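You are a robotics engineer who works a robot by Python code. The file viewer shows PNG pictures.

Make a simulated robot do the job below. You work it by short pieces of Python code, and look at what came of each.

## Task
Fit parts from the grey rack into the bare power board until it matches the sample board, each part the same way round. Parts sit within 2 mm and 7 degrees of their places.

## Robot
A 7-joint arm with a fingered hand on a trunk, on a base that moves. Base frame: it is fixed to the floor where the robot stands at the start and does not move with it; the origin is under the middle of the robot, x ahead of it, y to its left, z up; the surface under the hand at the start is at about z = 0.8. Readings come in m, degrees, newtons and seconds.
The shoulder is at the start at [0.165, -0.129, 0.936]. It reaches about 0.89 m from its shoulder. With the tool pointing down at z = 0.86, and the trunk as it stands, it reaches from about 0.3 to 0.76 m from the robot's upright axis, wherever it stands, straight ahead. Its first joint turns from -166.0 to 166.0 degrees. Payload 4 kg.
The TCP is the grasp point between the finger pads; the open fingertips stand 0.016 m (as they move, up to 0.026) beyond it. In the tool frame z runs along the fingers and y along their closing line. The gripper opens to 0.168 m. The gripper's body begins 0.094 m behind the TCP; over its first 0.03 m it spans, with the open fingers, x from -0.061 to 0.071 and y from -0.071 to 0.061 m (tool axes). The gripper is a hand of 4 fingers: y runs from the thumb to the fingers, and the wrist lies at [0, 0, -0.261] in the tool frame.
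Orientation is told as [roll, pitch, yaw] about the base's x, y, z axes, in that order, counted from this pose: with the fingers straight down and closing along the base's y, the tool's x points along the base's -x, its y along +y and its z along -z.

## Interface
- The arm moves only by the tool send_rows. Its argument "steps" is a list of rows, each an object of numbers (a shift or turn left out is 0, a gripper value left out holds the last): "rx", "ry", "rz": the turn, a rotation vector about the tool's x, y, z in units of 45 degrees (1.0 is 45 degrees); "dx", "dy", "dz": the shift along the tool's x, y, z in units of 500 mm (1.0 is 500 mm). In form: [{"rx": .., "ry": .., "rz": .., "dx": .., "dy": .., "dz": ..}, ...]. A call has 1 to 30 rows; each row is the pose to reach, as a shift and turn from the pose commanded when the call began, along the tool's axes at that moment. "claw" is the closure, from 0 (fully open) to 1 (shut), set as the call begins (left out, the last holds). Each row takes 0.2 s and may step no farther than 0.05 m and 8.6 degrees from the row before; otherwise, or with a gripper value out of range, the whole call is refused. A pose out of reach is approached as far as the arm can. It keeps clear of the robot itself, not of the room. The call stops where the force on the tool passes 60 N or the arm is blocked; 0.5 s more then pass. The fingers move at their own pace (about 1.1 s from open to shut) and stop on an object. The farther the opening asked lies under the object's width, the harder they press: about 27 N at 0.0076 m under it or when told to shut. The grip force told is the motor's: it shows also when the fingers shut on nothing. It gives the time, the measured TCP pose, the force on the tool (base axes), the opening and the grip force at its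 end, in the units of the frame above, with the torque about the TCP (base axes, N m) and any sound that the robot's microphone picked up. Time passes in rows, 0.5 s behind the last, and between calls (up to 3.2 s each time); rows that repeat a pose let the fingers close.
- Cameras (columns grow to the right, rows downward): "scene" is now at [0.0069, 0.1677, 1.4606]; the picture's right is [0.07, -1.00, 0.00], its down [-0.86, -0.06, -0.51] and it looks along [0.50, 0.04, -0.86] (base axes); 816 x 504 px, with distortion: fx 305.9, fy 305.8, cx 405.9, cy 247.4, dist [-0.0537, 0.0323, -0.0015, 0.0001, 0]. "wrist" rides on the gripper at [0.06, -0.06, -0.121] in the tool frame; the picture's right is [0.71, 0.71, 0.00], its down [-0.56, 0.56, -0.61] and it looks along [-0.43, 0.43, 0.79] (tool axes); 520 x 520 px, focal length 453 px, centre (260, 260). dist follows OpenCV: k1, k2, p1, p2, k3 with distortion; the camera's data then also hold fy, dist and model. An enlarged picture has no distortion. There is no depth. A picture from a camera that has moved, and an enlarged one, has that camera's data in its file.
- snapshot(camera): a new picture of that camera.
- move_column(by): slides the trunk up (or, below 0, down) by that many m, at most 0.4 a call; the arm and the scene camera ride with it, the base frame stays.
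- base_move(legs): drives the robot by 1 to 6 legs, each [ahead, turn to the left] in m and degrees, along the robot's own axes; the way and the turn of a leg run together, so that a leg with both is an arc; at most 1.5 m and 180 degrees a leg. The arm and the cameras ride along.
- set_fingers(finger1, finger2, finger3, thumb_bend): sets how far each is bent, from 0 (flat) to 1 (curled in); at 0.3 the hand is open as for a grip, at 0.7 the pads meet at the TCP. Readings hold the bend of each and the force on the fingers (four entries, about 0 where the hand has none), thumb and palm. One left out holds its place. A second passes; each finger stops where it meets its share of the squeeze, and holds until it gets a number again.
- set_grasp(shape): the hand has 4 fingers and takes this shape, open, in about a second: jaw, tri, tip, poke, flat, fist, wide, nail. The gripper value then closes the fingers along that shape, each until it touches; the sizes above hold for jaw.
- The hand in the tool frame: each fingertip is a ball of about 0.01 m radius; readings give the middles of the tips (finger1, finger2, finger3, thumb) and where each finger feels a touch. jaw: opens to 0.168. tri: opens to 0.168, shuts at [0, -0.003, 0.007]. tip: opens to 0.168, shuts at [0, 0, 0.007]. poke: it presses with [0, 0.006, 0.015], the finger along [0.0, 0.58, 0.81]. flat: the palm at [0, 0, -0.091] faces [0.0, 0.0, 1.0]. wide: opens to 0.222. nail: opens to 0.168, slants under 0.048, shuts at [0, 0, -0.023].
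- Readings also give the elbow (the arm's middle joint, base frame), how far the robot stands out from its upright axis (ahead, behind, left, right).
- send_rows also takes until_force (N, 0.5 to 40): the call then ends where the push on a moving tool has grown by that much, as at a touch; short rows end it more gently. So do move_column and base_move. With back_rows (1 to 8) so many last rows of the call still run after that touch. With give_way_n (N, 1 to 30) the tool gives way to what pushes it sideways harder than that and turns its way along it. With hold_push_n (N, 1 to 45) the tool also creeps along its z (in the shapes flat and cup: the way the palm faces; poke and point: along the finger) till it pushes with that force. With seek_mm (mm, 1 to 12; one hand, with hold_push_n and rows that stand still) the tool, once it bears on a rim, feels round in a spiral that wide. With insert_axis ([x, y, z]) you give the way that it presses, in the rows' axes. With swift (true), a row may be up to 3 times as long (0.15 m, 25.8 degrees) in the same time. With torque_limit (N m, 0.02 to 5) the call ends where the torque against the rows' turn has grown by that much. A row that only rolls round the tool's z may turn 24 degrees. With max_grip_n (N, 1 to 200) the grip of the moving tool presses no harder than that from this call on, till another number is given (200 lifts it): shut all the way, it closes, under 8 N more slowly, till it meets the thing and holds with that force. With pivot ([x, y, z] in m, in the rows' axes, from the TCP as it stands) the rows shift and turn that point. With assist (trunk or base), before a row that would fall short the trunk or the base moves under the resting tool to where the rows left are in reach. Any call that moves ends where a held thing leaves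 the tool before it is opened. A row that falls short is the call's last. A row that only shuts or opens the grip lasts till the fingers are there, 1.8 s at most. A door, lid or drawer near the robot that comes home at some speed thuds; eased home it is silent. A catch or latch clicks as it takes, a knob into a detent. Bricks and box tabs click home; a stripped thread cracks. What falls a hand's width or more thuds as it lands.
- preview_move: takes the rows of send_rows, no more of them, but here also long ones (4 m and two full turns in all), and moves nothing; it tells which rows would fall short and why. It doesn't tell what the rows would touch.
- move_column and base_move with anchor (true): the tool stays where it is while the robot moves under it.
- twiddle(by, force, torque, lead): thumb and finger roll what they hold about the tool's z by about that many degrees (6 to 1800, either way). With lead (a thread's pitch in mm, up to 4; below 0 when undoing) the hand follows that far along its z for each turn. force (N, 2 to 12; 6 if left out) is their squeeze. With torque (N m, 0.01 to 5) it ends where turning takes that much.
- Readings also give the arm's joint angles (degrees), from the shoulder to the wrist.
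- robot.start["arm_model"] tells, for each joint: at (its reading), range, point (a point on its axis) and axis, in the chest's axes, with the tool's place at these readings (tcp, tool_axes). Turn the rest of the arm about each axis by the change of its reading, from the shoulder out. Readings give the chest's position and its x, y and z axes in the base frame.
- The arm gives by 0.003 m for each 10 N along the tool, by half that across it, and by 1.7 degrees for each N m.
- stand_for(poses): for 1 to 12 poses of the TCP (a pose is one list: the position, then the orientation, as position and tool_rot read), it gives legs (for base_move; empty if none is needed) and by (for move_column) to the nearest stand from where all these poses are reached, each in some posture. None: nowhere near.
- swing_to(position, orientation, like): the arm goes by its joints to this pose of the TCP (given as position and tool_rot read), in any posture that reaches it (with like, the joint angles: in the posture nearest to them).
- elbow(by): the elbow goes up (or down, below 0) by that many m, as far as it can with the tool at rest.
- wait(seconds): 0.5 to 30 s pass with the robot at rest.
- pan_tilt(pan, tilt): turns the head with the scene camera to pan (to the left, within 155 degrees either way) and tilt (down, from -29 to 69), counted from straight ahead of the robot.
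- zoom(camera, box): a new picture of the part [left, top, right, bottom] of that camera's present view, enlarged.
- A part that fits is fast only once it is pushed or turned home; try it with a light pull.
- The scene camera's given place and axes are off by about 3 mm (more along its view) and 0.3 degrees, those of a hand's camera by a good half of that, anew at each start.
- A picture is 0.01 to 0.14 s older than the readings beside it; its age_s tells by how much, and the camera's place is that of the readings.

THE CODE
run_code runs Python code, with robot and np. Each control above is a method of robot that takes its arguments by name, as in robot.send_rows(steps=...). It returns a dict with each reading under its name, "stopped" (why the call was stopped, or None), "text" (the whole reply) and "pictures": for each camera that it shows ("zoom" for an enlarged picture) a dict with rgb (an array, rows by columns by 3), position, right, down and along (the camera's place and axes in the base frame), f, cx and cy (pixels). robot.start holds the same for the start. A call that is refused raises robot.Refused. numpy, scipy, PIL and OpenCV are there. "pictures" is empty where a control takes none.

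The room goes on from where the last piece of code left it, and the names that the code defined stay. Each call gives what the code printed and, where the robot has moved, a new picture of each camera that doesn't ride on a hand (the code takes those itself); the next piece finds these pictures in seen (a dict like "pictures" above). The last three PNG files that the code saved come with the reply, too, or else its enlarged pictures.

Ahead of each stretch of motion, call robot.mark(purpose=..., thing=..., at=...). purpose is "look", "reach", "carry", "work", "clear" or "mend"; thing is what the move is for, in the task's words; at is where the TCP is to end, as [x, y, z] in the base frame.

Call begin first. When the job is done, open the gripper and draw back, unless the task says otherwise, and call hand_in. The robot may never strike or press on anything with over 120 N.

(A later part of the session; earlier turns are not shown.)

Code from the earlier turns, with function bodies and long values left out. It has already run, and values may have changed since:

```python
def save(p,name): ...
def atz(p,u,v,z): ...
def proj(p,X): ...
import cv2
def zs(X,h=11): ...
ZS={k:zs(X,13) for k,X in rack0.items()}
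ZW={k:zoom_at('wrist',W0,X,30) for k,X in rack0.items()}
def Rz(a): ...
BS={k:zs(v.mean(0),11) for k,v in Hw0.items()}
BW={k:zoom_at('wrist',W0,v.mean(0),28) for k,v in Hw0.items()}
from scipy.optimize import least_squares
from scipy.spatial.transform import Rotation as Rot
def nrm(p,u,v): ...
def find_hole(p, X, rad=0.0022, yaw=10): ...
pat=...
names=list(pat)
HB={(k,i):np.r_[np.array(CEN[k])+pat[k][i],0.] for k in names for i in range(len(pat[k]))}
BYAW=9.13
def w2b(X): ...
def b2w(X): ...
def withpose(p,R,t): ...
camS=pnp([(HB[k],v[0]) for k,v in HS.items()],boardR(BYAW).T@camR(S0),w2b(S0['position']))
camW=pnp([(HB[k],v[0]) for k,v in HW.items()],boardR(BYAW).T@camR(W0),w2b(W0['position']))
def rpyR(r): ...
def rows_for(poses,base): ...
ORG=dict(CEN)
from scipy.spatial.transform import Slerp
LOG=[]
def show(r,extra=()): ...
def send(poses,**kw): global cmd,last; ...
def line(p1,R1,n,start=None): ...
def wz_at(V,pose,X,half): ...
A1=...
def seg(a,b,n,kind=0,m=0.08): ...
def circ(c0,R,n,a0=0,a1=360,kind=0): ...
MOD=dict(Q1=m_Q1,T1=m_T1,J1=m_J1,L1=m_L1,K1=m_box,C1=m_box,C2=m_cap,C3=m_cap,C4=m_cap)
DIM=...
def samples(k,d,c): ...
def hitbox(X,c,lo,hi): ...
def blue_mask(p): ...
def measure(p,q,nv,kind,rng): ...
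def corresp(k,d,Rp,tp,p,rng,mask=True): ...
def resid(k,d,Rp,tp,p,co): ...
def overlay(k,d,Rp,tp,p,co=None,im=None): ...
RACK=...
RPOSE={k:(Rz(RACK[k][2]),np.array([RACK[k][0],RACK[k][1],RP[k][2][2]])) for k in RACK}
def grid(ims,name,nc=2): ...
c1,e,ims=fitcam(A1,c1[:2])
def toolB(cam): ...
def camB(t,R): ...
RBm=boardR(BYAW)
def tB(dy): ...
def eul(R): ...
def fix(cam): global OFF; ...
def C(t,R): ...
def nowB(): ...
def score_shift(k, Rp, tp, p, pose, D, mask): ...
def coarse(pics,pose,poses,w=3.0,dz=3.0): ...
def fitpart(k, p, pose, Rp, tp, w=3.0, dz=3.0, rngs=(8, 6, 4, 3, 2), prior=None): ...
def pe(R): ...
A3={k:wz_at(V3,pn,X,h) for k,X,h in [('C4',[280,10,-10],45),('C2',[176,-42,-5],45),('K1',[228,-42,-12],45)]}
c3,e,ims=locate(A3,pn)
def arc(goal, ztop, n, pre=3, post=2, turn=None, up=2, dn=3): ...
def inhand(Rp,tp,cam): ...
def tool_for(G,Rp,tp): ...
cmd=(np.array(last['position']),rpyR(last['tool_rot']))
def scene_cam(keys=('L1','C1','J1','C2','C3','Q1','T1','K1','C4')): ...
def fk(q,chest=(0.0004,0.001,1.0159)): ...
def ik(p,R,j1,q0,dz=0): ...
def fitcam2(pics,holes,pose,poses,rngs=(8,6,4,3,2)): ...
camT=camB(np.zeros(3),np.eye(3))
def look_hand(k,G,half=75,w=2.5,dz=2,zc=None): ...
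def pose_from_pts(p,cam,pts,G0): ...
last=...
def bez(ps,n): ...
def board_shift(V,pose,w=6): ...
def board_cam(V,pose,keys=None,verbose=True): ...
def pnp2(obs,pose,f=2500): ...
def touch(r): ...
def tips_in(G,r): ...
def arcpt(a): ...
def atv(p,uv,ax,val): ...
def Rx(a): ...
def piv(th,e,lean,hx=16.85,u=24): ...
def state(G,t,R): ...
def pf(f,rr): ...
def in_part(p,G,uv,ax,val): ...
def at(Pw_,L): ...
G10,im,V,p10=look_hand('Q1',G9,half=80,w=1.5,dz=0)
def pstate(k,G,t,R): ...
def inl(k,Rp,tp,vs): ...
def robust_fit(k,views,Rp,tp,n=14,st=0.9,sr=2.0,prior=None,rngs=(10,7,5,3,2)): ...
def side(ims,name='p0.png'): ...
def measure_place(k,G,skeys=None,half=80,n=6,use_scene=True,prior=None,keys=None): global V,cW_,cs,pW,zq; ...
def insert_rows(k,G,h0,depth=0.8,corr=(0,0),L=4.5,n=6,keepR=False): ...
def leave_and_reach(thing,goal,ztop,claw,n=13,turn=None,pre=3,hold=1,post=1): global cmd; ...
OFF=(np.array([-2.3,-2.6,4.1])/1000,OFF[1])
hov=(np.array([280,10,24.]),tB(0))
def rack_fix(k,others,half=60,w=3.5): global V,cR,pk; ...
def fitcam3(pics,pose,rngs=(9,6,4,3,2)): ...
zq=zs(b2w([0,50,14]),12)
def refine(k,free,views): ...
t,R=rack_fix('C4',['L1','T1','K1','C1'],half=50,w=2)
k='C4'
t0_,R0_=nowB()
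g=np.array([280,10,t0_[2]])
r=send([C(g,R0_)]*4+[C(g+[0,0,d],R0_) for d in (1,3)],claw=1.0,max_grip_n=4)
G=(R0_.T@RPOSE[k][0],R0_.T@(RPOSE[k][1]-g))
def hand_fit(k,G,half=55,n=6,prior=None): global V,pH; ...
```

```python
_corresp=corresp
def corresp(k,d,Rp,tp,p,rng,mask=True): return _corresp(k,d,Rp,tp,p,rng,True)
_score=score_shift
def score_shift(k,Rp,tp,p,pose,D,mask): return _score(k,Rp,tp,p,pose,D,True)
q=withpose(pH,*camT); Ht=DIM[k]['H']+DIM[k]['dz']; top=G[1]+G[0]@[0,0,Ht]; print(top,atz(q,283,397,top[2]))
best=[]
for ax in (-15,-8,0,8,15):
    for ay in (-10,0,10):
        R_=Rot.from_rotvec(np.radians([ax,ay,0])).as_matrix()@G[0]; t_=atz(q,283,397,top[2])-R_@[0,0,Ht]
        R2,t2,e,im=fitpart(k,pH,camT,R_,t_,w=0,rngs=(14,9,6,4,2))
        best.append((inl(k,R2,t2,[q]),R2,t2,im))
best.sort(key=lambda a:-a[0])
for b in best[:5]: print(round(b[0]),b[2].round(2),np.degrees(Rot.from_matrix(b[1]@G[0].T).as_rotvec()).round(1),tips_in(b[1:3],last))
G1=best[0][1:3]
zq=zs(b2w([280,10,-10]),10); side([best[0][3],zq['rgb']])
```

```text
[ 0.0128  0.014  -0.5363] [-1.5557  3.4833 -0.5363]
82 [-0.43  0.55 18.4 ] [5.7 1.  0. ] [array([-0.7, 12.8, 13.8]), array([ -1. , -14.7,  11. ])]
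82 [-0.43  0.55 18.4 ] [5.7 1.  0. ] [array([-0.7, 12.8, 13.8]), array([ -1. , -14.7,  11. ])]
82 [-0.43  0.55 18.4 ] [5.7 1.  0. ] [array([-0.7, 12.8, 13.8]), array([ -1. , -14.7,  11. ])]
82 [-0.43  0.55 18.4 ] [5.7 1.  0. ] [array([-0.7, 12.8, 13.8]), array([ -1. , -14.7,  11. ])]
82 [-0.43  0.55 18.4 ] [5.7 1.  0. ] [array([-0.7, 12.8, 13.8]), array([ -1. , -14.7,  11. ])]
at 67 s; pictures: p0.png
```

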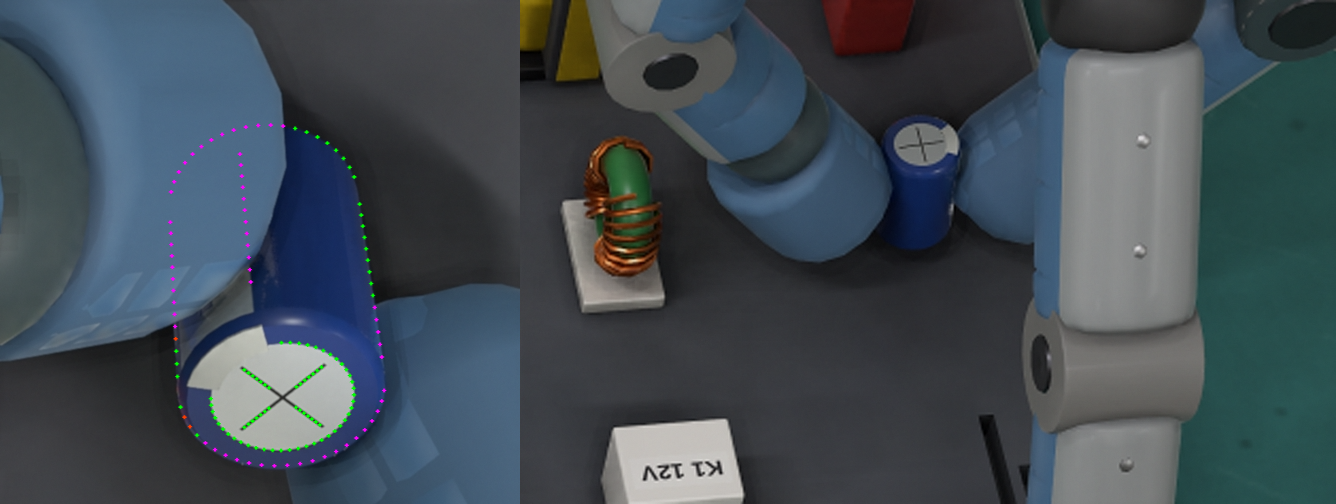

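```python
def rack_cam(others,w=2.5):
    V=robot.snapshot(camera='wrist')['pictures']['wrist']; pn=camB(*nowB()); q0=withpose(V,*pn); pics={}
    for o in others:
        X=RPOSE[o][1]+[0,0,DIM[o]['H']/2]; u,v=proj(q0,X)
        if 5<u<515 and 5<v<440: pics[o]=wz_at(V,pn,X,52)
    d=coarse(pics,pn,RPOSE,w); c_,e,ims=fitcam3(pics,(pn[0],pn[1]-d)); print('rack cam',list(pics),round(e,2)); return c_,pics
cR2,pics=rack_cam(['K1','C1','C3','T1']); t,R=fix(cR2)
cs=scene_cam(('L1','C1','J1','C4','K1','T1','C3','C2'))
Rp,tp,ims=robust_fit(k,[(pH,cR2),(zq,cs)],R@G1[0],t+R@G1[1],n=3,st=0.4,sr=1); side(ims,'p1.png')
G2=inhand(Rp,tp,cR2); print(G2[1],G1[1],np.degrees(Rot.from_matrix(G2[0]@G[0].T).as_rotvec()).round(1),tips_in(G2,last))
```

```text
rack cam ['K1', 'C1', 'C3', 'T1'] 0.5
tool [279.37   9.54   1.37] [-0.23  0.02  0.18] off [-2.27 -2.19  3.78] [-0.09 -0.35 -0.13]
scene holes 27 [  65.8694 -450.4194  618.7107] 0.0727656948730701
scores [128, 128, 128]
[-0.0618  0.1284 18.0114] [-0.4339  0.553  18.4031] [6.4 1.5 0.1] [array([-0.5, 13.1, 13.6]), array([ -0.7, -14.3,  10.5])]
at 67 s; pictures: p1.png
```

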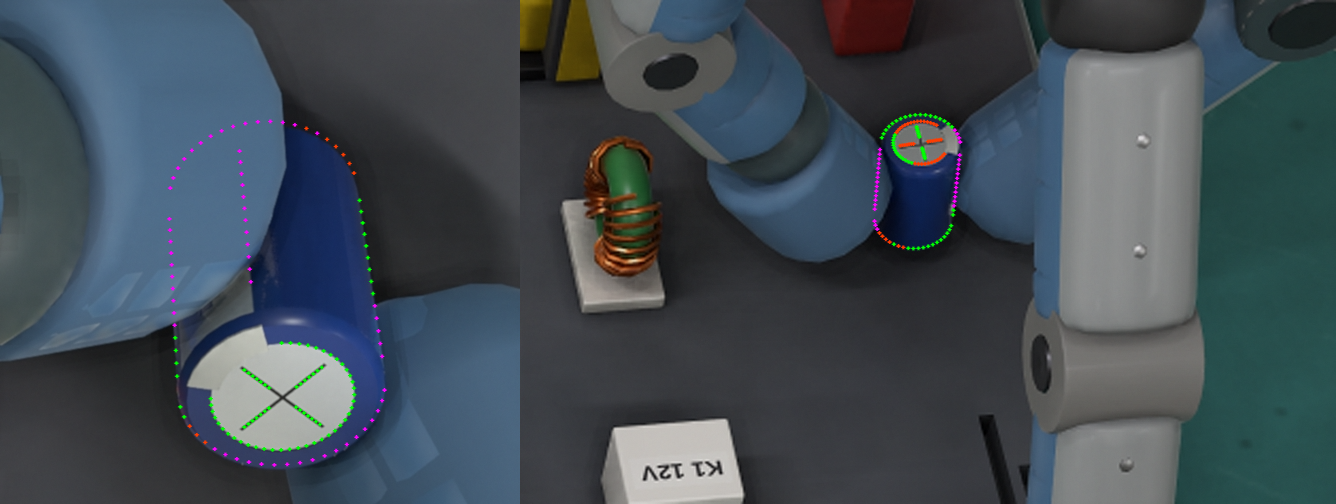

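```python
SHP=dict(Q1=[('b',-17,17,-6,8,35.2),('b',-5.2,5.2,-10.6,-6,20)],T1=[('b',-15.2,15.2,-5.4,5.4,25.3),('b',-10.3,10.3,-12.5,12.5,20.3),('b',-13,13,-13,13,3)],J1=[('b',-11.5,11.5,-6.1,6.1,12),('b',-11.5,11.5,-4,4.4,21.2)],
 L1=[('b',-11,11,-7,7,3),('b',-12,12,-5,5,20),('b',-8,8,-5,5,26.5)],K1=[('b',-9.5,9.5,-7.75,7.75,15.7)],C1=[('b',-13,13,-6,6,21.3)],C2=[('c',8.9,31.2)],C3=[('c',8.9,31.2)],C4=[('c',6.5,21.2)],PU=[('c',6.5,21.2)])
WHERE={k_:(RACK[k_][2],np.array([RACK[k_][0],RACK[k_][1],-21.7])) for k_ in RACK}; WHERE['PU']=(0,np.array([176,10,-21.7]))
WHERE['Q1']=(0,np.array([0,50,0.]))
STAT=dict(table=([-400,-133,-60],[700,600,-31.7]),foam=([150,-68,-40],[306,140,-21.7]),board=([-106,-40,-20],[64,70,0]),railN=([-112,-47,-24],[70,-39.5,3]),railF=([-112,69.5,-24],[70,77,3]),plate=([-131,-59,-32],[89,89,-23.7]),
 clampR=([64,3,-24],[70,28,2]),clampL=([-112,3,-24],[-106,28,2]),sample=([-38,172,-32],[132,283,-6]),sparts=([-30,183,-6],[122,272,29.5]))
def sdbox(X,lo,hi):
    q=np.maximum(np.array(lo)-X,X-np.array(hi)); return np.linalg.norm(np.maximum(q,0),axis=1)+np.minimum(q.max(1),0)
def finger_spheres(rho,z):
    B=np.array([45.5,-95.7]);T_=np.array([rho,z]);L2=np.interp(rho,[15,100],[57,62.5]);d=np.linalg.norm(T_-B);d=min(d,52.5+L2-0.01)
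    a=(52.5**2-L2**2+d*d)/(2*d);e=(T_-B)/np.linalg.norm(T_-B);K=B+a*e+np.sqrt(max(52.5**2-a*a,0))*np.array([e[1],-e[0]])
    out=[(*T_,10)];dv=(K-T_)/np.linalg.norm(K-T_)
    for s,r_ in ((6,11),(12,12),(22,9.5),(32,11),(43,11.5)): out.append((*(T_+dv*s),r_))
    out.append((*K,14)); out+=[(*(K+(B-K)*s),13) for s in (0.35,0.7,1)]
    return np.array(out)
def hand_spheres(pinch,idle):
    o=[];lab=[]
    for nme,(ex,ey),(rho,z) in (('f1',(1,0),idle),('f2',(0,1),(pinch,7)),('f3',(-1,0),idle),('th',(0,-1),(pinch,7))):
        s=finger_spheres(rho,z); o.append(np.c_[s[:,0]*ex,s[:,0]*ey,s[:,1],s[:,2]]); lab+=[nme]*len(s)
    return np.vstack(o),lab
def clearance(poses,pinch,idle,held=None,G=None,skip=(),top=5):
    S,lab=hand_spheres(pinch,idle); res={}
    if held:
        pts=[]
        for sh in SHP[held]:
            if sh[0]=='b': pts+=[[x,y,z] for x in np.linspace(sh[1],sh[2],4) for y in np.linspace(sh[3],sh[4],3) for z in (0,sh[5]/2)]
            else: pts+=[[sh[1]*np.cos(a),sh[1]*np.sin(a),0] for a in np.arange(0,6.28,0.6)]
        pts+=[list(HB[held,i]-np.r_[ORG[held],4.5]) for i in range(len(pat[held]))]
        pts=np.array(pts)@G[0].T+G[1]; S=np.vstack([S,np.c_[pts,0*pts[:,0]]]); lab=lab+['part']*len(pts)
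    prev=cmd
    for i,(p_,R_) in enumerate(poses):
        sl=Slerp([0,1],Rot.from_matrix([prev[1],R_]))
        for f in (0.33,0.67,1):
            tt=w2b(prev[0]+(p_-prev[0])*f+OFF[0]);RR=RBm.T@OFF[1]@sl(f).as_matrix(); X=S[:,:3]@RR.T+tt; ds={}
            for n_,(lo,hi) in STAT.items(): ds[n_]=sdbox(X,lo,hi)
            for n_,(a,o) in WHERE.items():
                if n_==held or n_ in skip: continue
                Y=(X-o)@Rz(a); dd=[]
                for sh in SHP[n_]:
                    if sh[0]=='b': dd.append(sdbox(Y,[sh[1],sh[3],0],[sh[2],sh[4],sh[5]]))
                    else: dd.append(sdbox(np.c_[np.hypot(Y[:,0],Y[:,1]),Y[:,2]],[-99,0],[sh[1],sh[2]]))
                ds[n_]=np.min(dd,0)
            for n_,d in ds.items():
                d=d-S[:,3]
                for l_ in set(lab):
                    if l_=='part' and n_ in('foam','board') and (i<4 or i>=len(poses)-3): continue
                    m=d[np.array(lab)==l_].min()
                    if m<res.get((l_,n_),(99,))[0]: res[l_,n_]=(round(float(m),1),i)
        prev=(p_,R_)
    out=sorted(res.items(),key=lambda a:a[1][0])[:top]; print('clearance',out); return out[0][1][0]
SEAT={k_:RPOSE[k_][1][2]+21.7 for k_ in RPOSE}
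G=(G1[0],(G1[1]+G2[1])/2)
t,R=tool_for(G,np.eye(3),np.r_[ORG[k],4.5+2.5]); print(t,eul(R))
poses=arc(C(t,R),b2w([0,0,42])[2]-OFF[0][2],13,pre=2,post=2,up=2,dn=2)
m=clearance(poses,14,(106,0),k,G)
if m>2:
    robot.mark(purpose='carry',thing='blue capacitor C4',at=list(map(float,b2w(t-[0,0,7]))))
    r=send(poses); show(r,('bend',)); touch(r)
    G3=measure_place(k,G,('L1','C1','J1','K1','T1','C3','C2'),half=50)
```

```text
[43.4413 35.7872 25.0686] [  5.9014  -1.0092 -89.8074]
clearance [(('th', 'board'), (6.7, 16)), (('f2', 'foam'), (8.1, 0)), (('th', 'foam'), (8.2, 0)), (('f2', 'board'), (9.5, 16)), (('part', 'table'), (12.2, 0))]
{'stopped': None, 'time': 71.1, 'position': [0.4806, 0.2638, 0.856], 'tool_rot': [5.6, -0.8, -80.6], 'ft_force': [0.1, 0.1, 0.2], 'ft_torque': [0.0, -0.01, 0.02], 'finger_gap': 0.0122, 'gripper_force': 4.2, 'fingertips': [[0.1074, 0.0006, -0.0004], [0.0, 0.0147, 0.006], [-0.1075, -0.0001, -0.0004], [0.0004, -0.0129, 0.0059]], 'finger forces': [0.1, 3.1, 0.1, 0.1, 2.9, 0.1], 'joint angles': [32.8, -88.6, 30.1, 85.3, 9.6, 60.9, 37.8], 'chest position': [0.0004, -0.0003, 0.9989], 'bend': [0.19, 0.67, 0.19, 0.67]}
['touch: [-, [-0.0003, 0.0078, 0.0053], -, [-0.0008, -0.0046, 0.0066]]']
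shift [0. 1. 0.] holes 5 ['K1', 'T1'] rms 0.23
tool [43.58 34.87 24.93] [  5.7   -0.87 -89.87] off [-3.16 -2.47  3.64] [ 0.01 -0.12 -0.19]
scene holes 24 [  65.6092 -450.6523  612.5011] 0.11622897402276056
scores [96, 91, 79, 33, 28, 28]
C4 body [ 0.45 -0.56  6.58] tilt/yaw [ 0.11  0.23 -0.25] pin errors [[0.45, -0.56, 2.08], [0.43, -0.56, 2.07]]
in hand [-0.61  0.73 18.53] [-0.36  0.39  0.32] [-0.31  0.07  0.2 ] [array([-1. , 12.7, 13.8]), array([ -1.1, -14.8,  11.2])]
at 71 s; pictures: scene, p0.png
```

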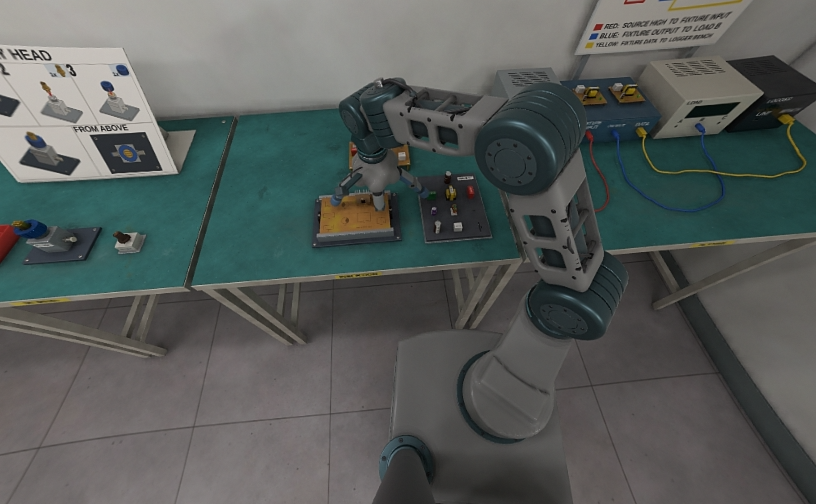

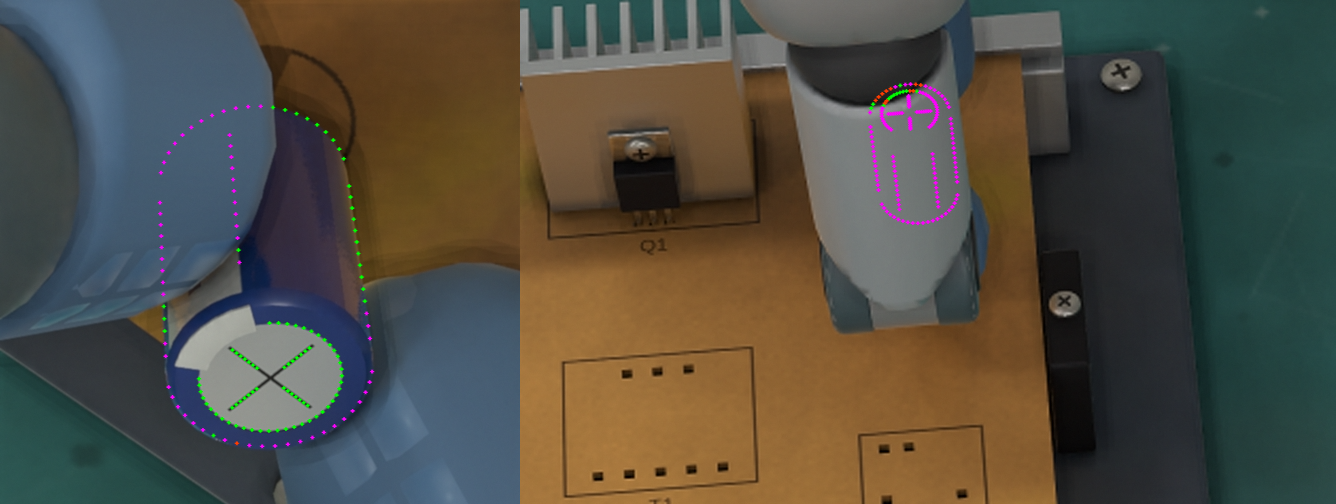

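```python
SILK=dict(L1=(11.5,7.5),C1=(13.5,6.5),J1=(12,6.5),Q1=(17.5,11),T1=(15.5,13.5),K1=(10,8),C2=(9.5,),C3=(9.5,),C4=(7,))
def m_silk(d,c):
    if 'b' in d:
        a,b=d['a'],d['b'];o=[seg([-a,s*b,0],[a,s*b,0],14,1) for s in(-1,1)]+[seg([s*a,-b,0],[s*a,b,0],10,1) for s in(-1,1)]
    else: o=[circ([0,0,0],d['a'],28,d['s']-105,d['s']+105,1)]
    return o,[]
for k_,v_ in SILK.items():
    n_='s'+k_; MOD[n_]=m_silk; DIM[n_]=dict(a=v_[0],b=v_[1],H=0) if len(v_)==2 else dict(a=v_[0],s=dict(C2=0,C3=180,C4=90)[k_],H=0)
    RPOSE[n_]=(np.eye(3),np.r_[ORG[k_],0.])
    refine(n_,['a','b'] if len(v_)==2 else ['a'],[(BS[k_],camS[:2]),(BW[k_],camW[:2])])
    RPOSE[n_]=(np.eye(3),np.r_[ORG[k_],0.])
def hidden(X,cpos,held=None):
    # points of the board hidden by placed parts or the held part
    h=np.zeros(len(X),bool)
    items=[(n_,Rz(a),o) for n_,(a,o) in WHERE.items() if o[0]<100]+([held] if held else [])
    for n_,R_,o in items:
        for sh in SHP[n_]:
            lo,hi=([sh[1]-.4,sh[3]-.4,0.05],[sh[2]+.4,sh[4]+.4,sh[5]+.4]) if sh[0]=='b' else ([-sh[1],-sh[1],0.05],[sh[1],sh[1],sh[2]])
            h|=hitbox((X-o)@R_,R_.T@(cpos-o),lo,hi)
    return h
def board_cam(V,pose,keys=None,held=None,verbose=True):
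    d,sc=board_shift(V,pose,4); p0=(pose[0],pose[1]-d); q0=withpose(V,*p0); pics={}
    for k_ in names:
        if WHERE[k_][1][0]<100: continue
        X=np.r_[ORG[k_],0.];u,v=proj(q0,X)
        if -10<u<530 and -10<v<440: pics[k_]=wz_at(V,p0,X,70 if k_ in('T1','Q1') else 55); blue_mask(pics[k_]); measure(pics[k_],np.array([[50.,50]]),np.array([[1.,0]]),np.array([0]),2)
    R0_,t0=p0; piv=t0+R0_[:,2]*165
    def un(x):
        dR=Rot.from_rotvec(x[:3]).as_matrix(); return dR@R0_,piv+dR@(t0-piv)+x[3:]
    x=np.zeros(6)
    for rng,rad in ((10,0.0013),(6,0.0009),(3,0.0006),(2,0.0005)):
        c_=un(x);ho=[];cs_={}
        for k_,p in pics.items():
            q=withpose(p,RBm@c_[0],b2w(c_[1]))
            for i in range(len(pat[k_])):
                if hidden(HB[k_,i]+np.array([[0,0,0],[1,1,0],[-1,1,0],[1,-1,0],[-1,-1,0]]),c_[1],held).any(): continue
                a=find_hole(q,b2w(HB[k_,i]),rad,BYAW)
                if a is not None and 2.0<a[2]<3.3: ho.append((HB[k_,i],nrm(p,*a[0])))
            n_='s'+k_;co=list(corresp(n_,DIM[n_],*RPOSE[n_],withpose(p,*c_),rng)); (X,_,_,_),_=samples(n_,DIM[n_],c_[1])
            co[0]=co[0]&~hidden(X+RPOSE[n_][1],c_[1],held)&(co[3]>0.6); cs_[k_]=co
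        X=np.array([o[0] for o in ho]).reshape(-1,3);nn=np.array([o[1] for o in ho]).reshape(-1,2)
        def f(x):
            R_,t_=un(x);q=(X-t_)@R_
            return np.concatenate([((q[:,:2]/q[:,2:]-nn)*2000).ravel()]+[0.6*resid('s'+k_,DIM['s'+k_],*RPOSE['s'+k_],withpose(p,R_,t_),cs_[k_]) for k_,p in pics.items()]+[np.degrees(x[:3])/0.3*0.3,x[5:]/1.0*0.3])
        s=least_squares(f,x,x_scale=[1e-3]*3+[.1]*3,loss='cauchy',f_scale=max(0.5,rng/8)); x=s.x
    c_=un(x); board_cam.ims=[overlay('s'+k_,DIM['s'+k_],*RPOSE['s'+k_],withpose(p,*c_),cs_[k_]) for k_,p in pics.items()]
    print('board: shift',d.round(1),'holes',len(ho),'lines',{k_:int(co[0].sum()) for k_,co in cs_.items()},'med',round(np.median(abs(s.fun)),2))
    return c_
t,R=nowB(); cW_=board_cam(V,camB(t,R),held=(k,R@G[0],t+R@G[1])); t,R=fix(cW_)
pstate(k,G,t,R); pstate(k,G3,t,R); grid(board_cam.ims+[V['rgb']],'p0.png',3)
```

```text
sL1 [-85.95  50.99  -0.01] {'a': 11.38, 'b': 7.38}
sC1 [-85.95  13.99  -0.02] {'a': 13.38, 'b': 6.38}
sJ1 [-85.98 -21.94  -0.03] {'a': 11.88, 'b': 6.57}
sQ1 [ 0.04 50.   -0.02] {'a': 17.39, 'b': 10.88}
sT1 [ 0.05 -0.01 -0.01] {'a': 15.38, 'b': 13.38}
sK1 [ 42.04 -13.94  -0.02] {'a': 9.87, 'b': 8.07}
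sC2 [-45.95  43.98  -0.01] {'a': 9.36}
sC3 [-45.95  -6.01  -0.  ] {'a': 9.37}
sC4 [44.06 37.98  0.  ] {'a': 6.86}
board: shift [0. 0. 0.] holes 11 lines {'C2': 25, 'T1': 33, 'C4': 10, 'K1': 48} med 0.13
tool [43.49 34.89 24.83] [  5.55  -0.82 -89.84] off [-3.15 -2.38  3.54] [ 0.04  0.03 -0.17]
C4 body [-0.   -1.01  6.75] tilt/yaw [-0.35  0.19 -0.04] pin errors [[-0.02, -1.03, 2.23], [-0.02, -1.03, 2.26]]
C4 body [ 0.36 -0.59  6.47] tilt/yaw [-0.04  0.28 -0.23] pin errors [[0.34, -0.59, 1.97], [0.32, -0.59, 1.97]]
at 71 s; pictures: p0.png
```

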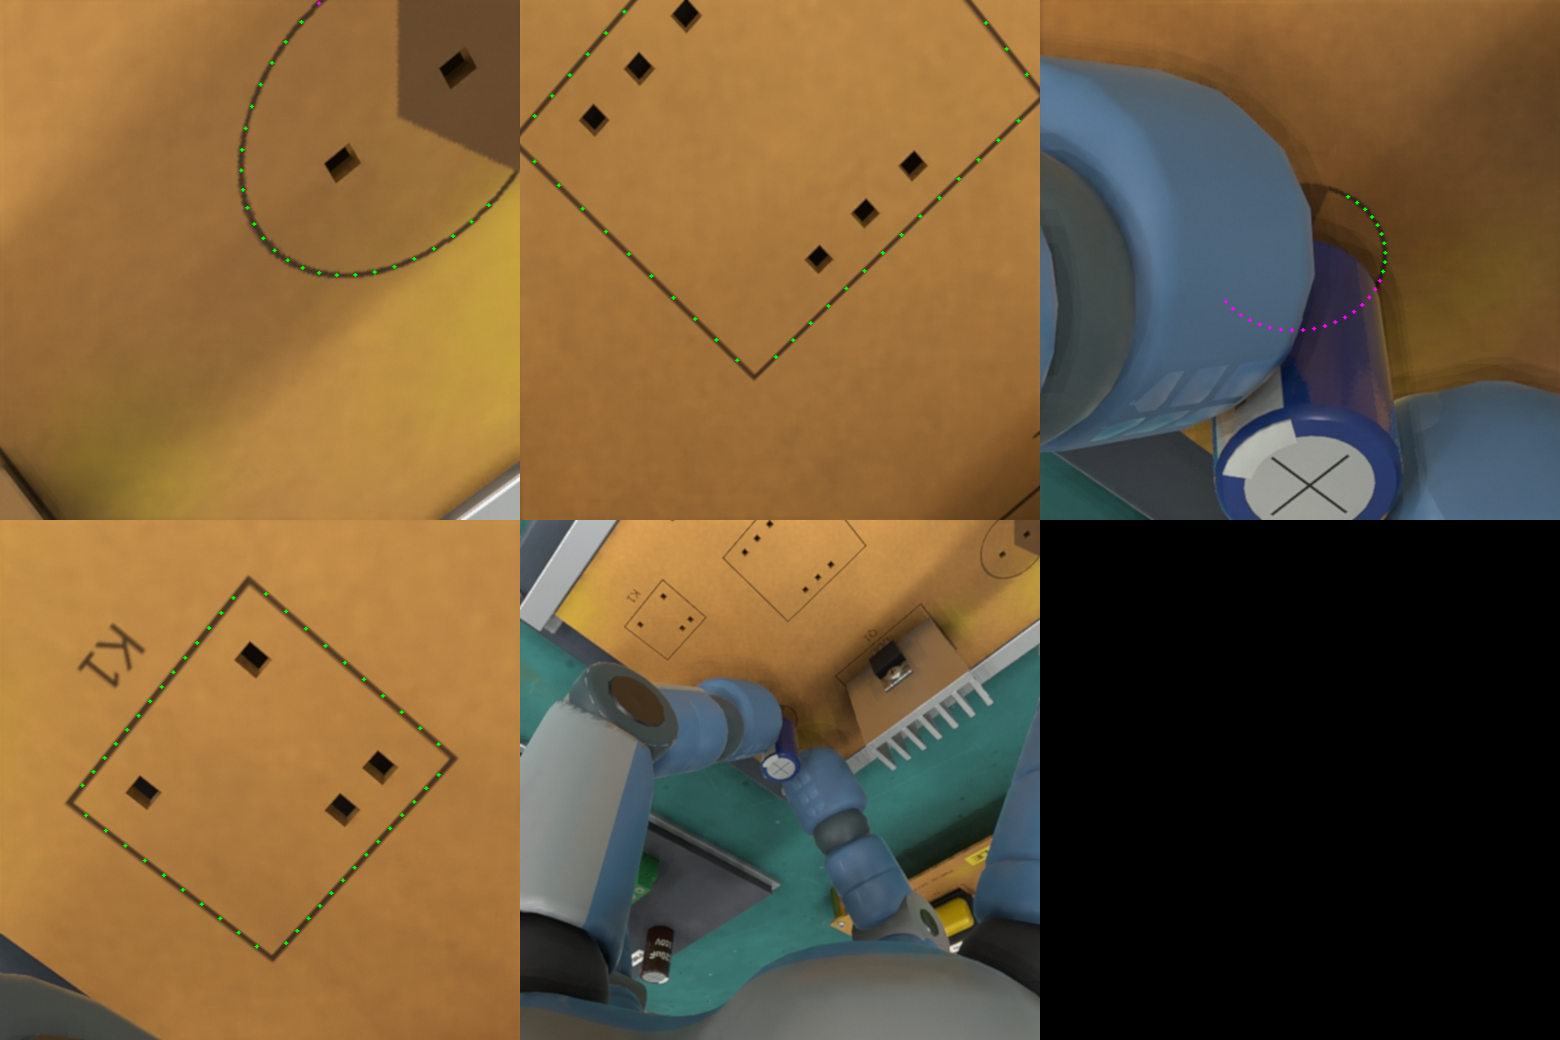

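```python
def mid(Ga,Gb): return (Slerp([0,1],Rot.from_matrix([Ga[0],Gb[0]]))(0.5).as_matrix(),(Ga[1]+Gb[1])/2)
def measure_place(k,G,half=55,n=4,use_scene=False,prior=None):
    global cs,cW_,pW,zq,V
    V=robot.snapshot(camera='wrist')['pictures']['wrist']; t,R=nowB()
    cW_=board_cam(V,cam_now(V),held=(k,R@G[0],t+R@G[1])); t,R=fix(cW_)
    pW=wz_at(V,camT,G[1]+G[0][:,2]*DIM[k]['H']*0.45,half); views=[(pW,cW_)]
    if use_scene:
        cs=scene_cam(tuple(n_ for n_ in names if WHERE[n_][1][0]>100 and n_!=k)); zq=zs(b2w(np.r_[ORG[k],10]),10); views.append((zq,cs))
    pr=None if prior is None else (lambda R_,t_:prior(*inhand(R_,t_,cW_)))
    Rp,tp,ims=robust_fit(k,views,R@G[0],t+R@G[1],n=n,st=0.5,sr=1.2,prior=pr)
    G2=inhand(Rp,tp,cW_); pstate(k,G2,t,R); print('in hand',G2[1].round(2),(G2[1]-G[1]).round(2),np.degrees(Rot.from_matrix(G2[0]@G[0].T).as_rotvec()).round(2),tips_in(G2,last)); side(ims+[V['rgb']])
    return G2
def cam_now(V): return camB(*nowB())
Gi=mid(G,G3)
r=send(insert_rows(k,Gi,2.1,depth=0.6),until_force=2); show(r,('bend',)); touch(r)
G4=measure_place(k,Gi,half=50)
```

```text
STOP time: 73.0
position: [0.4823, 0.2641, 0.8543]
tool_rot: [5.6, -0.8, -80.6]
ft_force: [-0.5, -0.1, 0.5]
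ft_torque: [0.01, -0.01, 0.02]
finger_gap: 0.0123
gripper_force: 4.0
shape: tip
bend: [0.19, 0.68, 0.19, 0.67]
finger forces: [0.0, 3.1, 0.0, 0.0, 3.1, 0.0]
fingertips: [[0.1074, 0.0006, -0.0004], [0.0, 0.0147, 0.006], [-0.1075, -0.0001, -0.0004], [0.0004, -0.0129, 0.0059]]
touch: [-, [-0.0018, 0.0084, 0.0069], -, [-0.0022, -0.005, 0.0058]]
joint angles: [32.7, -88.3, 30.6, 85.3, 9.4, 60.5, 37.8]
elbow: [0.293, 0.0449, 1.2048]
joints allow a turn about the tool's z of: [130.0, -210.0]
trunk travel left (down, up): [-0.482, 0.108]
robot x, y, heading: [-0.0022, 0.004, 0.1]
stands out: [0.545, 0.255, 0.384, 0.267]
chest position: [0.0004, -0.0003, 0.9988]
chest axes: [[1.0, 0.0, 0.0], [0.0, 1.0, -0.0001], [0.0, 0.0001, 1.0]]
head pan, tilt: [4.0, 59.6]
stopped in row 7: the force on the tool changed by as much as was asked; the commanded pose now lies on the row's line, as far along as the tool got
{'stopped': "stopped in row 7: the force on the tool changed by as much as was asked; the commanded pose now lies on the row's line, as far along as the tool got", 'time': 73.0, 'position': [0.4823, 0.2641, 0.8543], 'tool_rot': [5.6, -0.8, -80.6], 'ft_force': [-0.5, -0.1, 0.5], 'ft_torque': [0.01, -0.01, 0.02], 'finger_gap': 0.0123, 'gripper_force': 4.0, 'fingertips': [[0.1074, 0.0006, -0.0004], [0.0, 0.0147, 0.006], [-0.1075, -0.0001, -0.0004], [0.0004, -0.0129, 0.0059]], 'finger forces': [0.0, 3.1, 0.0, 0.0, 3.1, 0.0], 'joint angles': [32.7, -88.3, 30.6, 85.3, 9.4, 60.5, 37.8], 'chest position': [0.0004, -0.0003, 0.9988], 'bend': [0.19, 0.68, 0.19, 0.67]}
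['touch: [-, [-0.0018, 0.0084, 0.0069], -, [-0.0022, -0.005, 0.0058]]']
board: shift [ 1.6 -2.4  0. ] holes 9 lines {'C2': 25, 'T1': 32, 'C4': 10, 'K1': 48} med 0.11
tool [43.4  36.57 21.48] [  5.55  -0.83 -89.83] off [-0.61 -0.75  1.88] [ 0.22  0.26 -0.29]
scores [34, 34, 34, 30]
C4 body [-1.19  1.02  4.69] tilt/yaw [1.27 1.84 0.09] pin errors [[-1.33, 1.12, 0.25], [-1.33, 1.12, 0.14]]
in hand [ 0.82  0.82 16.94] [ 1.25  0.29 -1.43] [-1.48  1.63 -0.  ] [array([ 0.2, 13. , 12. ]), array([ -0. , -14.5,  10. ])]
at 73 s; pictures: scene, p0.png
```

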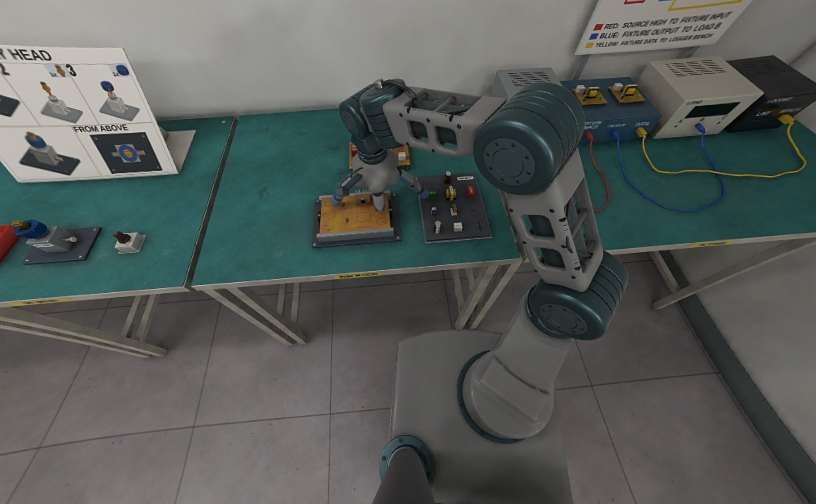

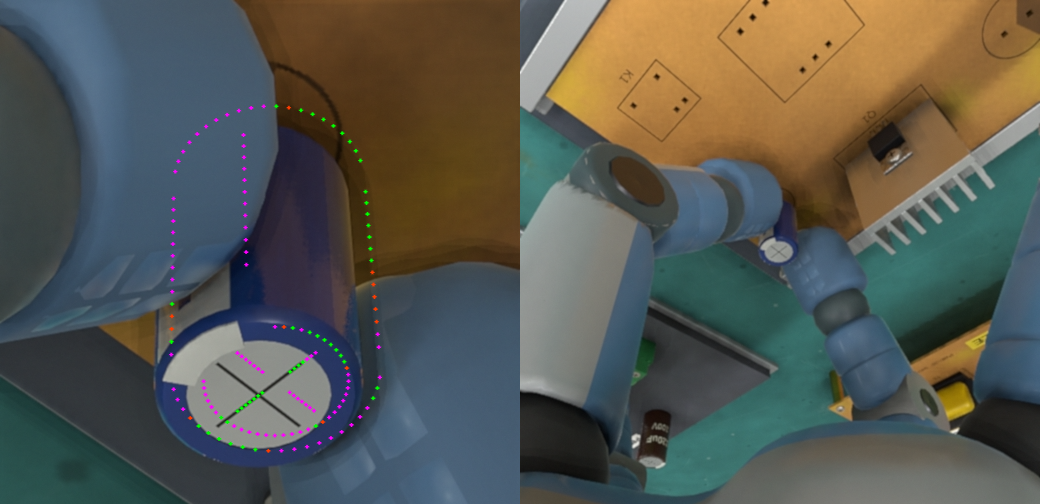

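```python
t,R=toolB(cW_)
cmd=(np.r_[LOG[-1][0][0][:2],b2w(t)[2]-0.0038],cmd[1]); fix(cW_)
def fit_cap(k,p,cam,G,tilts=((0,0),(4,0),(-4,0),(0,4),(0,-4))):
    # start from the bright top disc
    q=withpose(p,*camT); Ht=DIM[k]['H']+DIM[k]['dz']; top=G[1]+G[0]@[0,0,Ht]
    hsv=cv2.cvtColor(cv2.GaussianBlur(p['rgb'],(0,0),2),cv2.COLOR_RGB2HSV); m=((hsv[...,1]<45)&(hsv[...,2]>75)).astype(np.float32)
    ring=lambda r_:proj(q,circ([0,0,Ht],r_,40,DIM[k]['s']-130,DIM[k]['s']+130)[0]@G[0].T+G[1])
    a=np.arange(-70,71,2.);D=np.stack(np.meshgrid(a,a),-1).reshape(-1,1,2)
    sm=lambda r_:cv2.remap(m,(ring(r_)[None]+D)[...,0].astype(np.float32),(ring(r_)[None]+D)[...,1].astype(np.float32),cv2.INTER_LINEAR).mean(1)
    d=D[(sm(DIM[k]['rd']-0.35)-sm(DIM[k]['rd']+0.35)).argmax(),0]; uv=proj(q,top)+d; best=[]
    blue_mask(p); measure(p,np.array([[50.,50]]),np.array([[1.,0]]),np.array([0]),2); q=withpose(p,*camT)
    for ax,ay in tilts:
        for dz in (0,-1.2):
            R_=Rot.from_rotvec(np.radians([ax,ay,0])).as_matrix()@G[0]; t_=atz(q,*uv,top[2]+dz)-R_@[0,0,Ht]
            R2,t2,e,im=fitpart(k,p,camT,R_,t_,w=0,rngs=(14,9,6,4,2)); best.append((inl(k,R2,t2,[q]),R2,t2,im))
    best.sort(key=lambda a:-a[0]); print('scores',[round(b[0]) for b in best[:5]]); return best[0][1:3],best[0][3]
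G4,im=fit_cap(k,pW,cW_,Gi); pstate(k,G4,t,R); print(G4[1],tips_in(G4,last)); save(dict(rgb=im),'p0.png')
```

```text
tool [43.4  36.57 21.48] [  5.55  -0.83 -89.83] off [-2.2  -2.38  3.8 ] [ 0.22  0.26 -0.29]
scores [85, 85, 85, 85, 85]
C4 body [0.66 1.44 4.33] tilt/yaw [ 1.82  1.45 -0.24] pin errors [[0.56, 1.58, -0.09], [0.53, 1.58, -0.25]]
[-1.0188  1.1957 17.3648] [array([-1.6, 12.7, 12.2]), array([ -1.7, -14.8,  10.5])]
at 73 s; pictures: p0.png
```

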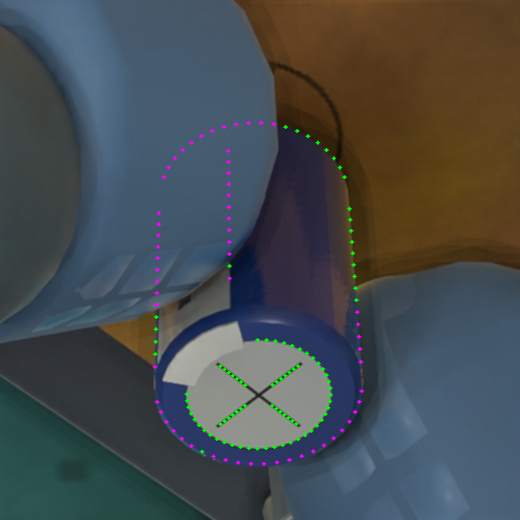

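```python
def along_ray(G,dz):
    v=G[1]-camT[1]; return (G[0],G[1]+v*dz/v[2])
G4c=along_ray(G4,-0.55); pstate(k,G4c,t,R)
Rp=R@G4c[0]; Rw=Rz(-pe(Rp)[2])@Rp
tg=tool_for(G4c,Rw,np.r_[ORG[k],1.0]+Rw@[0,0,5.0])
r=send([C(t+[0,0,1.0],R),C(*tg),C(*tg)]); show(r)
def measure_cap(k,G,half=50,bias=-0.55):
    global cW_,pW,V
    V=robot.snapshot(camera='wrist')['pictures']['wrist']; t,R=nowB()
    cW_=board_cam(V,cam_now(V),held=(k,R@G[0],t+R@G[1])); t,R=fix(cW_)
    pW=wz_at(V,camT,G[1]+G[0][:,2]*DIM[k]['H']*0.5,half)
    G2,im=fit_cap(k,pW,cW_,G); G2=along_ray(G2,bias); pstate(k,G2,t,R); print('in hand',G2[1].round(2),(G2[1]-G[1]).round(2),np.degrees(Rot.from_matrix(G2[0]@G[0].T).as_rotvec()).round(2),tips_in(G2,last)); side([im,V['rgb']])
    return G2
G5=measure_cap(k,G4c)
```

```text
C4 body [0.41 1.15 4.85] tilt/yaw [ 1.82  1.45 -0.24] pin errors [[0.31, 1.29, 0.43], [0.28, 1.29, 0.27]]
{'stopped': None, 'time': 73.9, 'position': [0.481, 0.2634, 0.8543], 'tool_rot': [5.6, -1.2, -80.3], 'ft_force': [0.5, -0.2, -0.5], 'ft_torque': [0.0, -0.01, 0.02], 'finger_gap': 0.0103, 'gripper_force': 3.4, 'fingertips': [[0.1097, -0.0003, -0.0024], [0.0, 0.0147, 0.006], [-0.1102, 0.0007, -0.0023], [-0.0002, -0.0139, 0.0078]], 'finger forces': [0.0, 2.5, 0.0, 0.1, 2.5, 0.0], 'joint angles': [32.5, -88.4, 30.3, 85.4, 9.9, 60.8, 37.3], 'chest position': [0.0005, -0.0004, 0.9989]}
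board: shift [-0.6  0.   0. ] holes 10 lines {'C2': 26, 'T1': 33, 'C4': 10, 'K1': 48} med 0.11
tool [43.66 35.37 22.92] [  5.52  -1.08 -89.55] off [-2.01 -2.89  4.09] [-0.02  0.24 -0.26]
scores [87, 87, 87, 87, 87]
C4 body [0.83 0.7  5.68] tilt/yaw [7.32 0.98 0.32] pin errors [[0.74, 1.25, 1.54], [0.76, 1.29, 0.9]]
in hand [-0.87  1.65 17.5 ] [-0.1   0.69  0.68] [-5.53 -0.24 -0.1 ] [array([-1.4, 13.4, 11. ]), array([ -0.9, -15.2,  10.2])]
at 74 s; pictures: scene, p0.png
```

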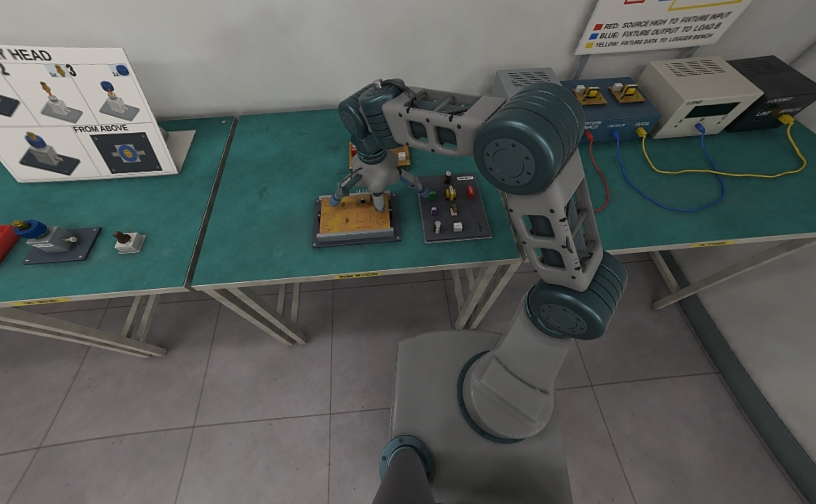

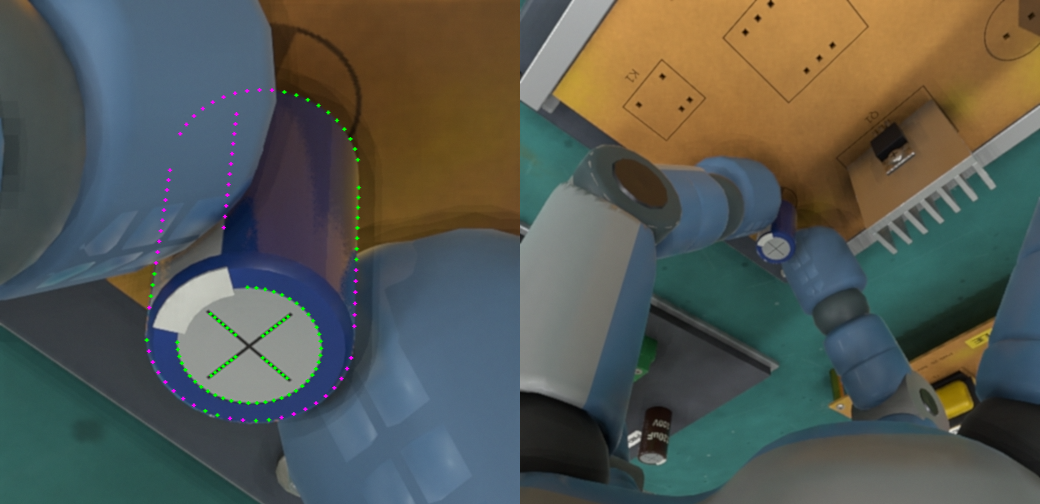

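```python
t,R=nowB()
tg=tool_for(G5,np.eye(3),np.r_[ORG[k],1.2+5.0])
r=send([C(t+[0,0,1.0],R)]+line(*C(*tg),3,start=C(t+[0,0,1.0],R))); show(r)
G6=measure_cap(k,G5)
```

```text
{'stopped': None, 'time': 75.1, 'position': [0.4822, 0.2648, 0.8558], 'tool_rot': [-1.4, -2.1, -80.3], 'ft_force': [0.2, -0.4, -0.1], 'ft_torque': [0.0, -0.01, 0.04], 'finger_gap': 0.0103, 'gripper_force': 3.0, 'fingertips': [[0.1097, -0.0003, -0.0024], [0.0, 0.0147, 0.006], [-0.1102, 0.0007, -0.0023], [-0.0002, -0.0139, 0.0078]], 'finger forces': [0.0, 2.5, 0.0, 0.0, 2.3, 0.0], 'joint angles': [28.7, -80.5, 33.9, 79.2, 1.4, 69.4, 40.9], 'chest position': [0.0003, -0.0002, 0.9989]}
board: shift [-0.2  0.4  0. ] holes 9 lines {'C2': 26, 'T1': 34, 'C4': 9, 'K1': 48} med 0.12
tool [42.66 36.38 23.71] [ -1.73  -2.02 -89.59] off [-2.49 -3.11  4.1 ] [ 0.    0.17 -0.23]
scores [82, 82, 82, 82, 82]
C4 body [ 0.18 -0.44  6.16] tilt/yaw [0.16 0.01 0.04] pin errors [[0.18, -0.43, 1.67], [0.18, -0.43, 1.66]]
in hand [-0.91  1.7  17.54] [-0.04  0.05  0.05] [-0.09 -0.01 -0.01] [array([-1.4, 13.4, 11.1]), array([ -1. , -15.3,  10.2])]
at 75 s; pictures: scene, p0.png
```

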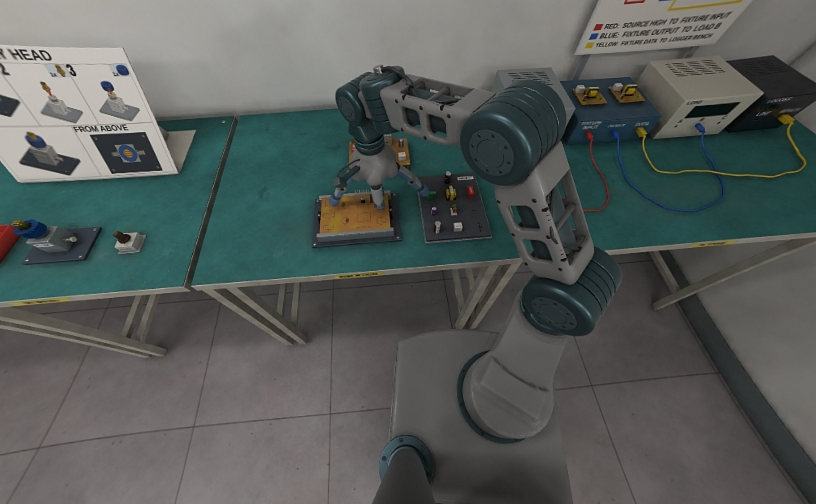

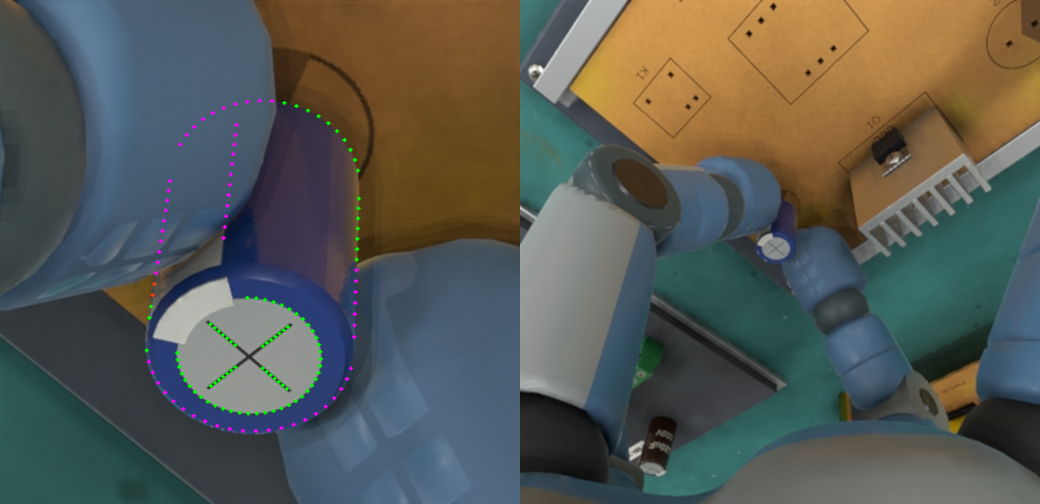

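```python
_send=send
def send(poses,**kw):
    global cmd,last
    start=cmd
    r=robot.send_rows(steps=rows_for(poses,cmd),**kw); last=r; LOG.append((poses[-1],r))
    if r['stopped'] is None: cmd=poses[-1]
    else:
        print('STOP',r['stopped'])
        if 'measured' in r['stopped']: cmd=(np.array(r['position']),rpyR(r['tool_rot']))
        else:
            zz=r['position'][2]-0.0016; i=int(np.argmin([abs(p_[2]-zz) for p_,_ in poses])); cmd=(np.r_[poses[i][0][:2],zz],poses[i][1])
    return r
print([round((r_['position'][2]-p_[0][2])*1000,1) for p_,r_ in LOG[-14:]])
t,R=nowB()
r=send([C(t-[0,0,d],R) for d in (0.5,1.0,1.6,2.4,3.6,4.8,5.8,6.6)],until_force=2); show(r); touch(r)
G7=measure_cap(k,G6)
```

```text
[np.float64(0.8), np.float64(1.7), np.float64(0.6), np.float64(0.9), np.float64(1.1), np.float64(2.5), np.float64(1.5), np.float64(1.1), np.float64(1.8), np.float64(0.1), np.float64(0.0), np.float64(5.5), np.float64(0.8), np.float64(1.5)]
{'stopped': None, 'time': 77.0, 'position': [0.4808, 0.2664, 0.8513], 'tool_rot': [-1.6, -2.0, -80.4], 'ft_force': [0.1, -0.1, 0.8], 'ft_torque': [-0.02, -0.01, -0.01], 'finger_gap': 0.0098, 'gripper_force': 2.6, 'fingertips': [[0.1109, -0.0001, -0.0027], [0.0003, 0.0165, 0.0074], [-0.1108, 0.0, -0.003], [0.0, -0.0132, 0.0057]], 'finger forces': [0.0, 2.8, 0.1, 0.1, 2.6, 0.0], 'joint angles': [28.8, -80.7, 34.3, 79.6, 1.3, 68.5, 41.0], 'chest position': [0.0003, -0.0004, 0.9989]}
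['touch: [-, [-0.0014, 0.0074, 0.0068], -, [-0.0016, -0.0049, 0.0053]]']
board: shift [ 0.6 -0.2  0. ] holes 10 lines {'C2': 25, 'T1': 35, 'C4': 5, 'K1': 48} med 0.14
tool [41.82 36.27 17.99] [ -1.65  -1.95 -89.62] off [-2.73 -2.3   4.98] [ 0.09  0.1  -0.26]
scores [83, 83, 83, 83, 83]
C4 body [-0.8  -0.33  1.02] tilt/yaw [-2.15  0.19 -0.31] pin errors [[-0.8, -0.5, -3.57], [-0.83, -0.49, -3.38]]
in hand [-0.82  1.88 16.96] [ 0.09  0.19 -0.59] [2.41 0.15 0.23] [array([-1.6, 14.5,  9.6]), array([ -1.1, -15.2,  11.1])]
at 77 s; pictures: scene, p0.png
```

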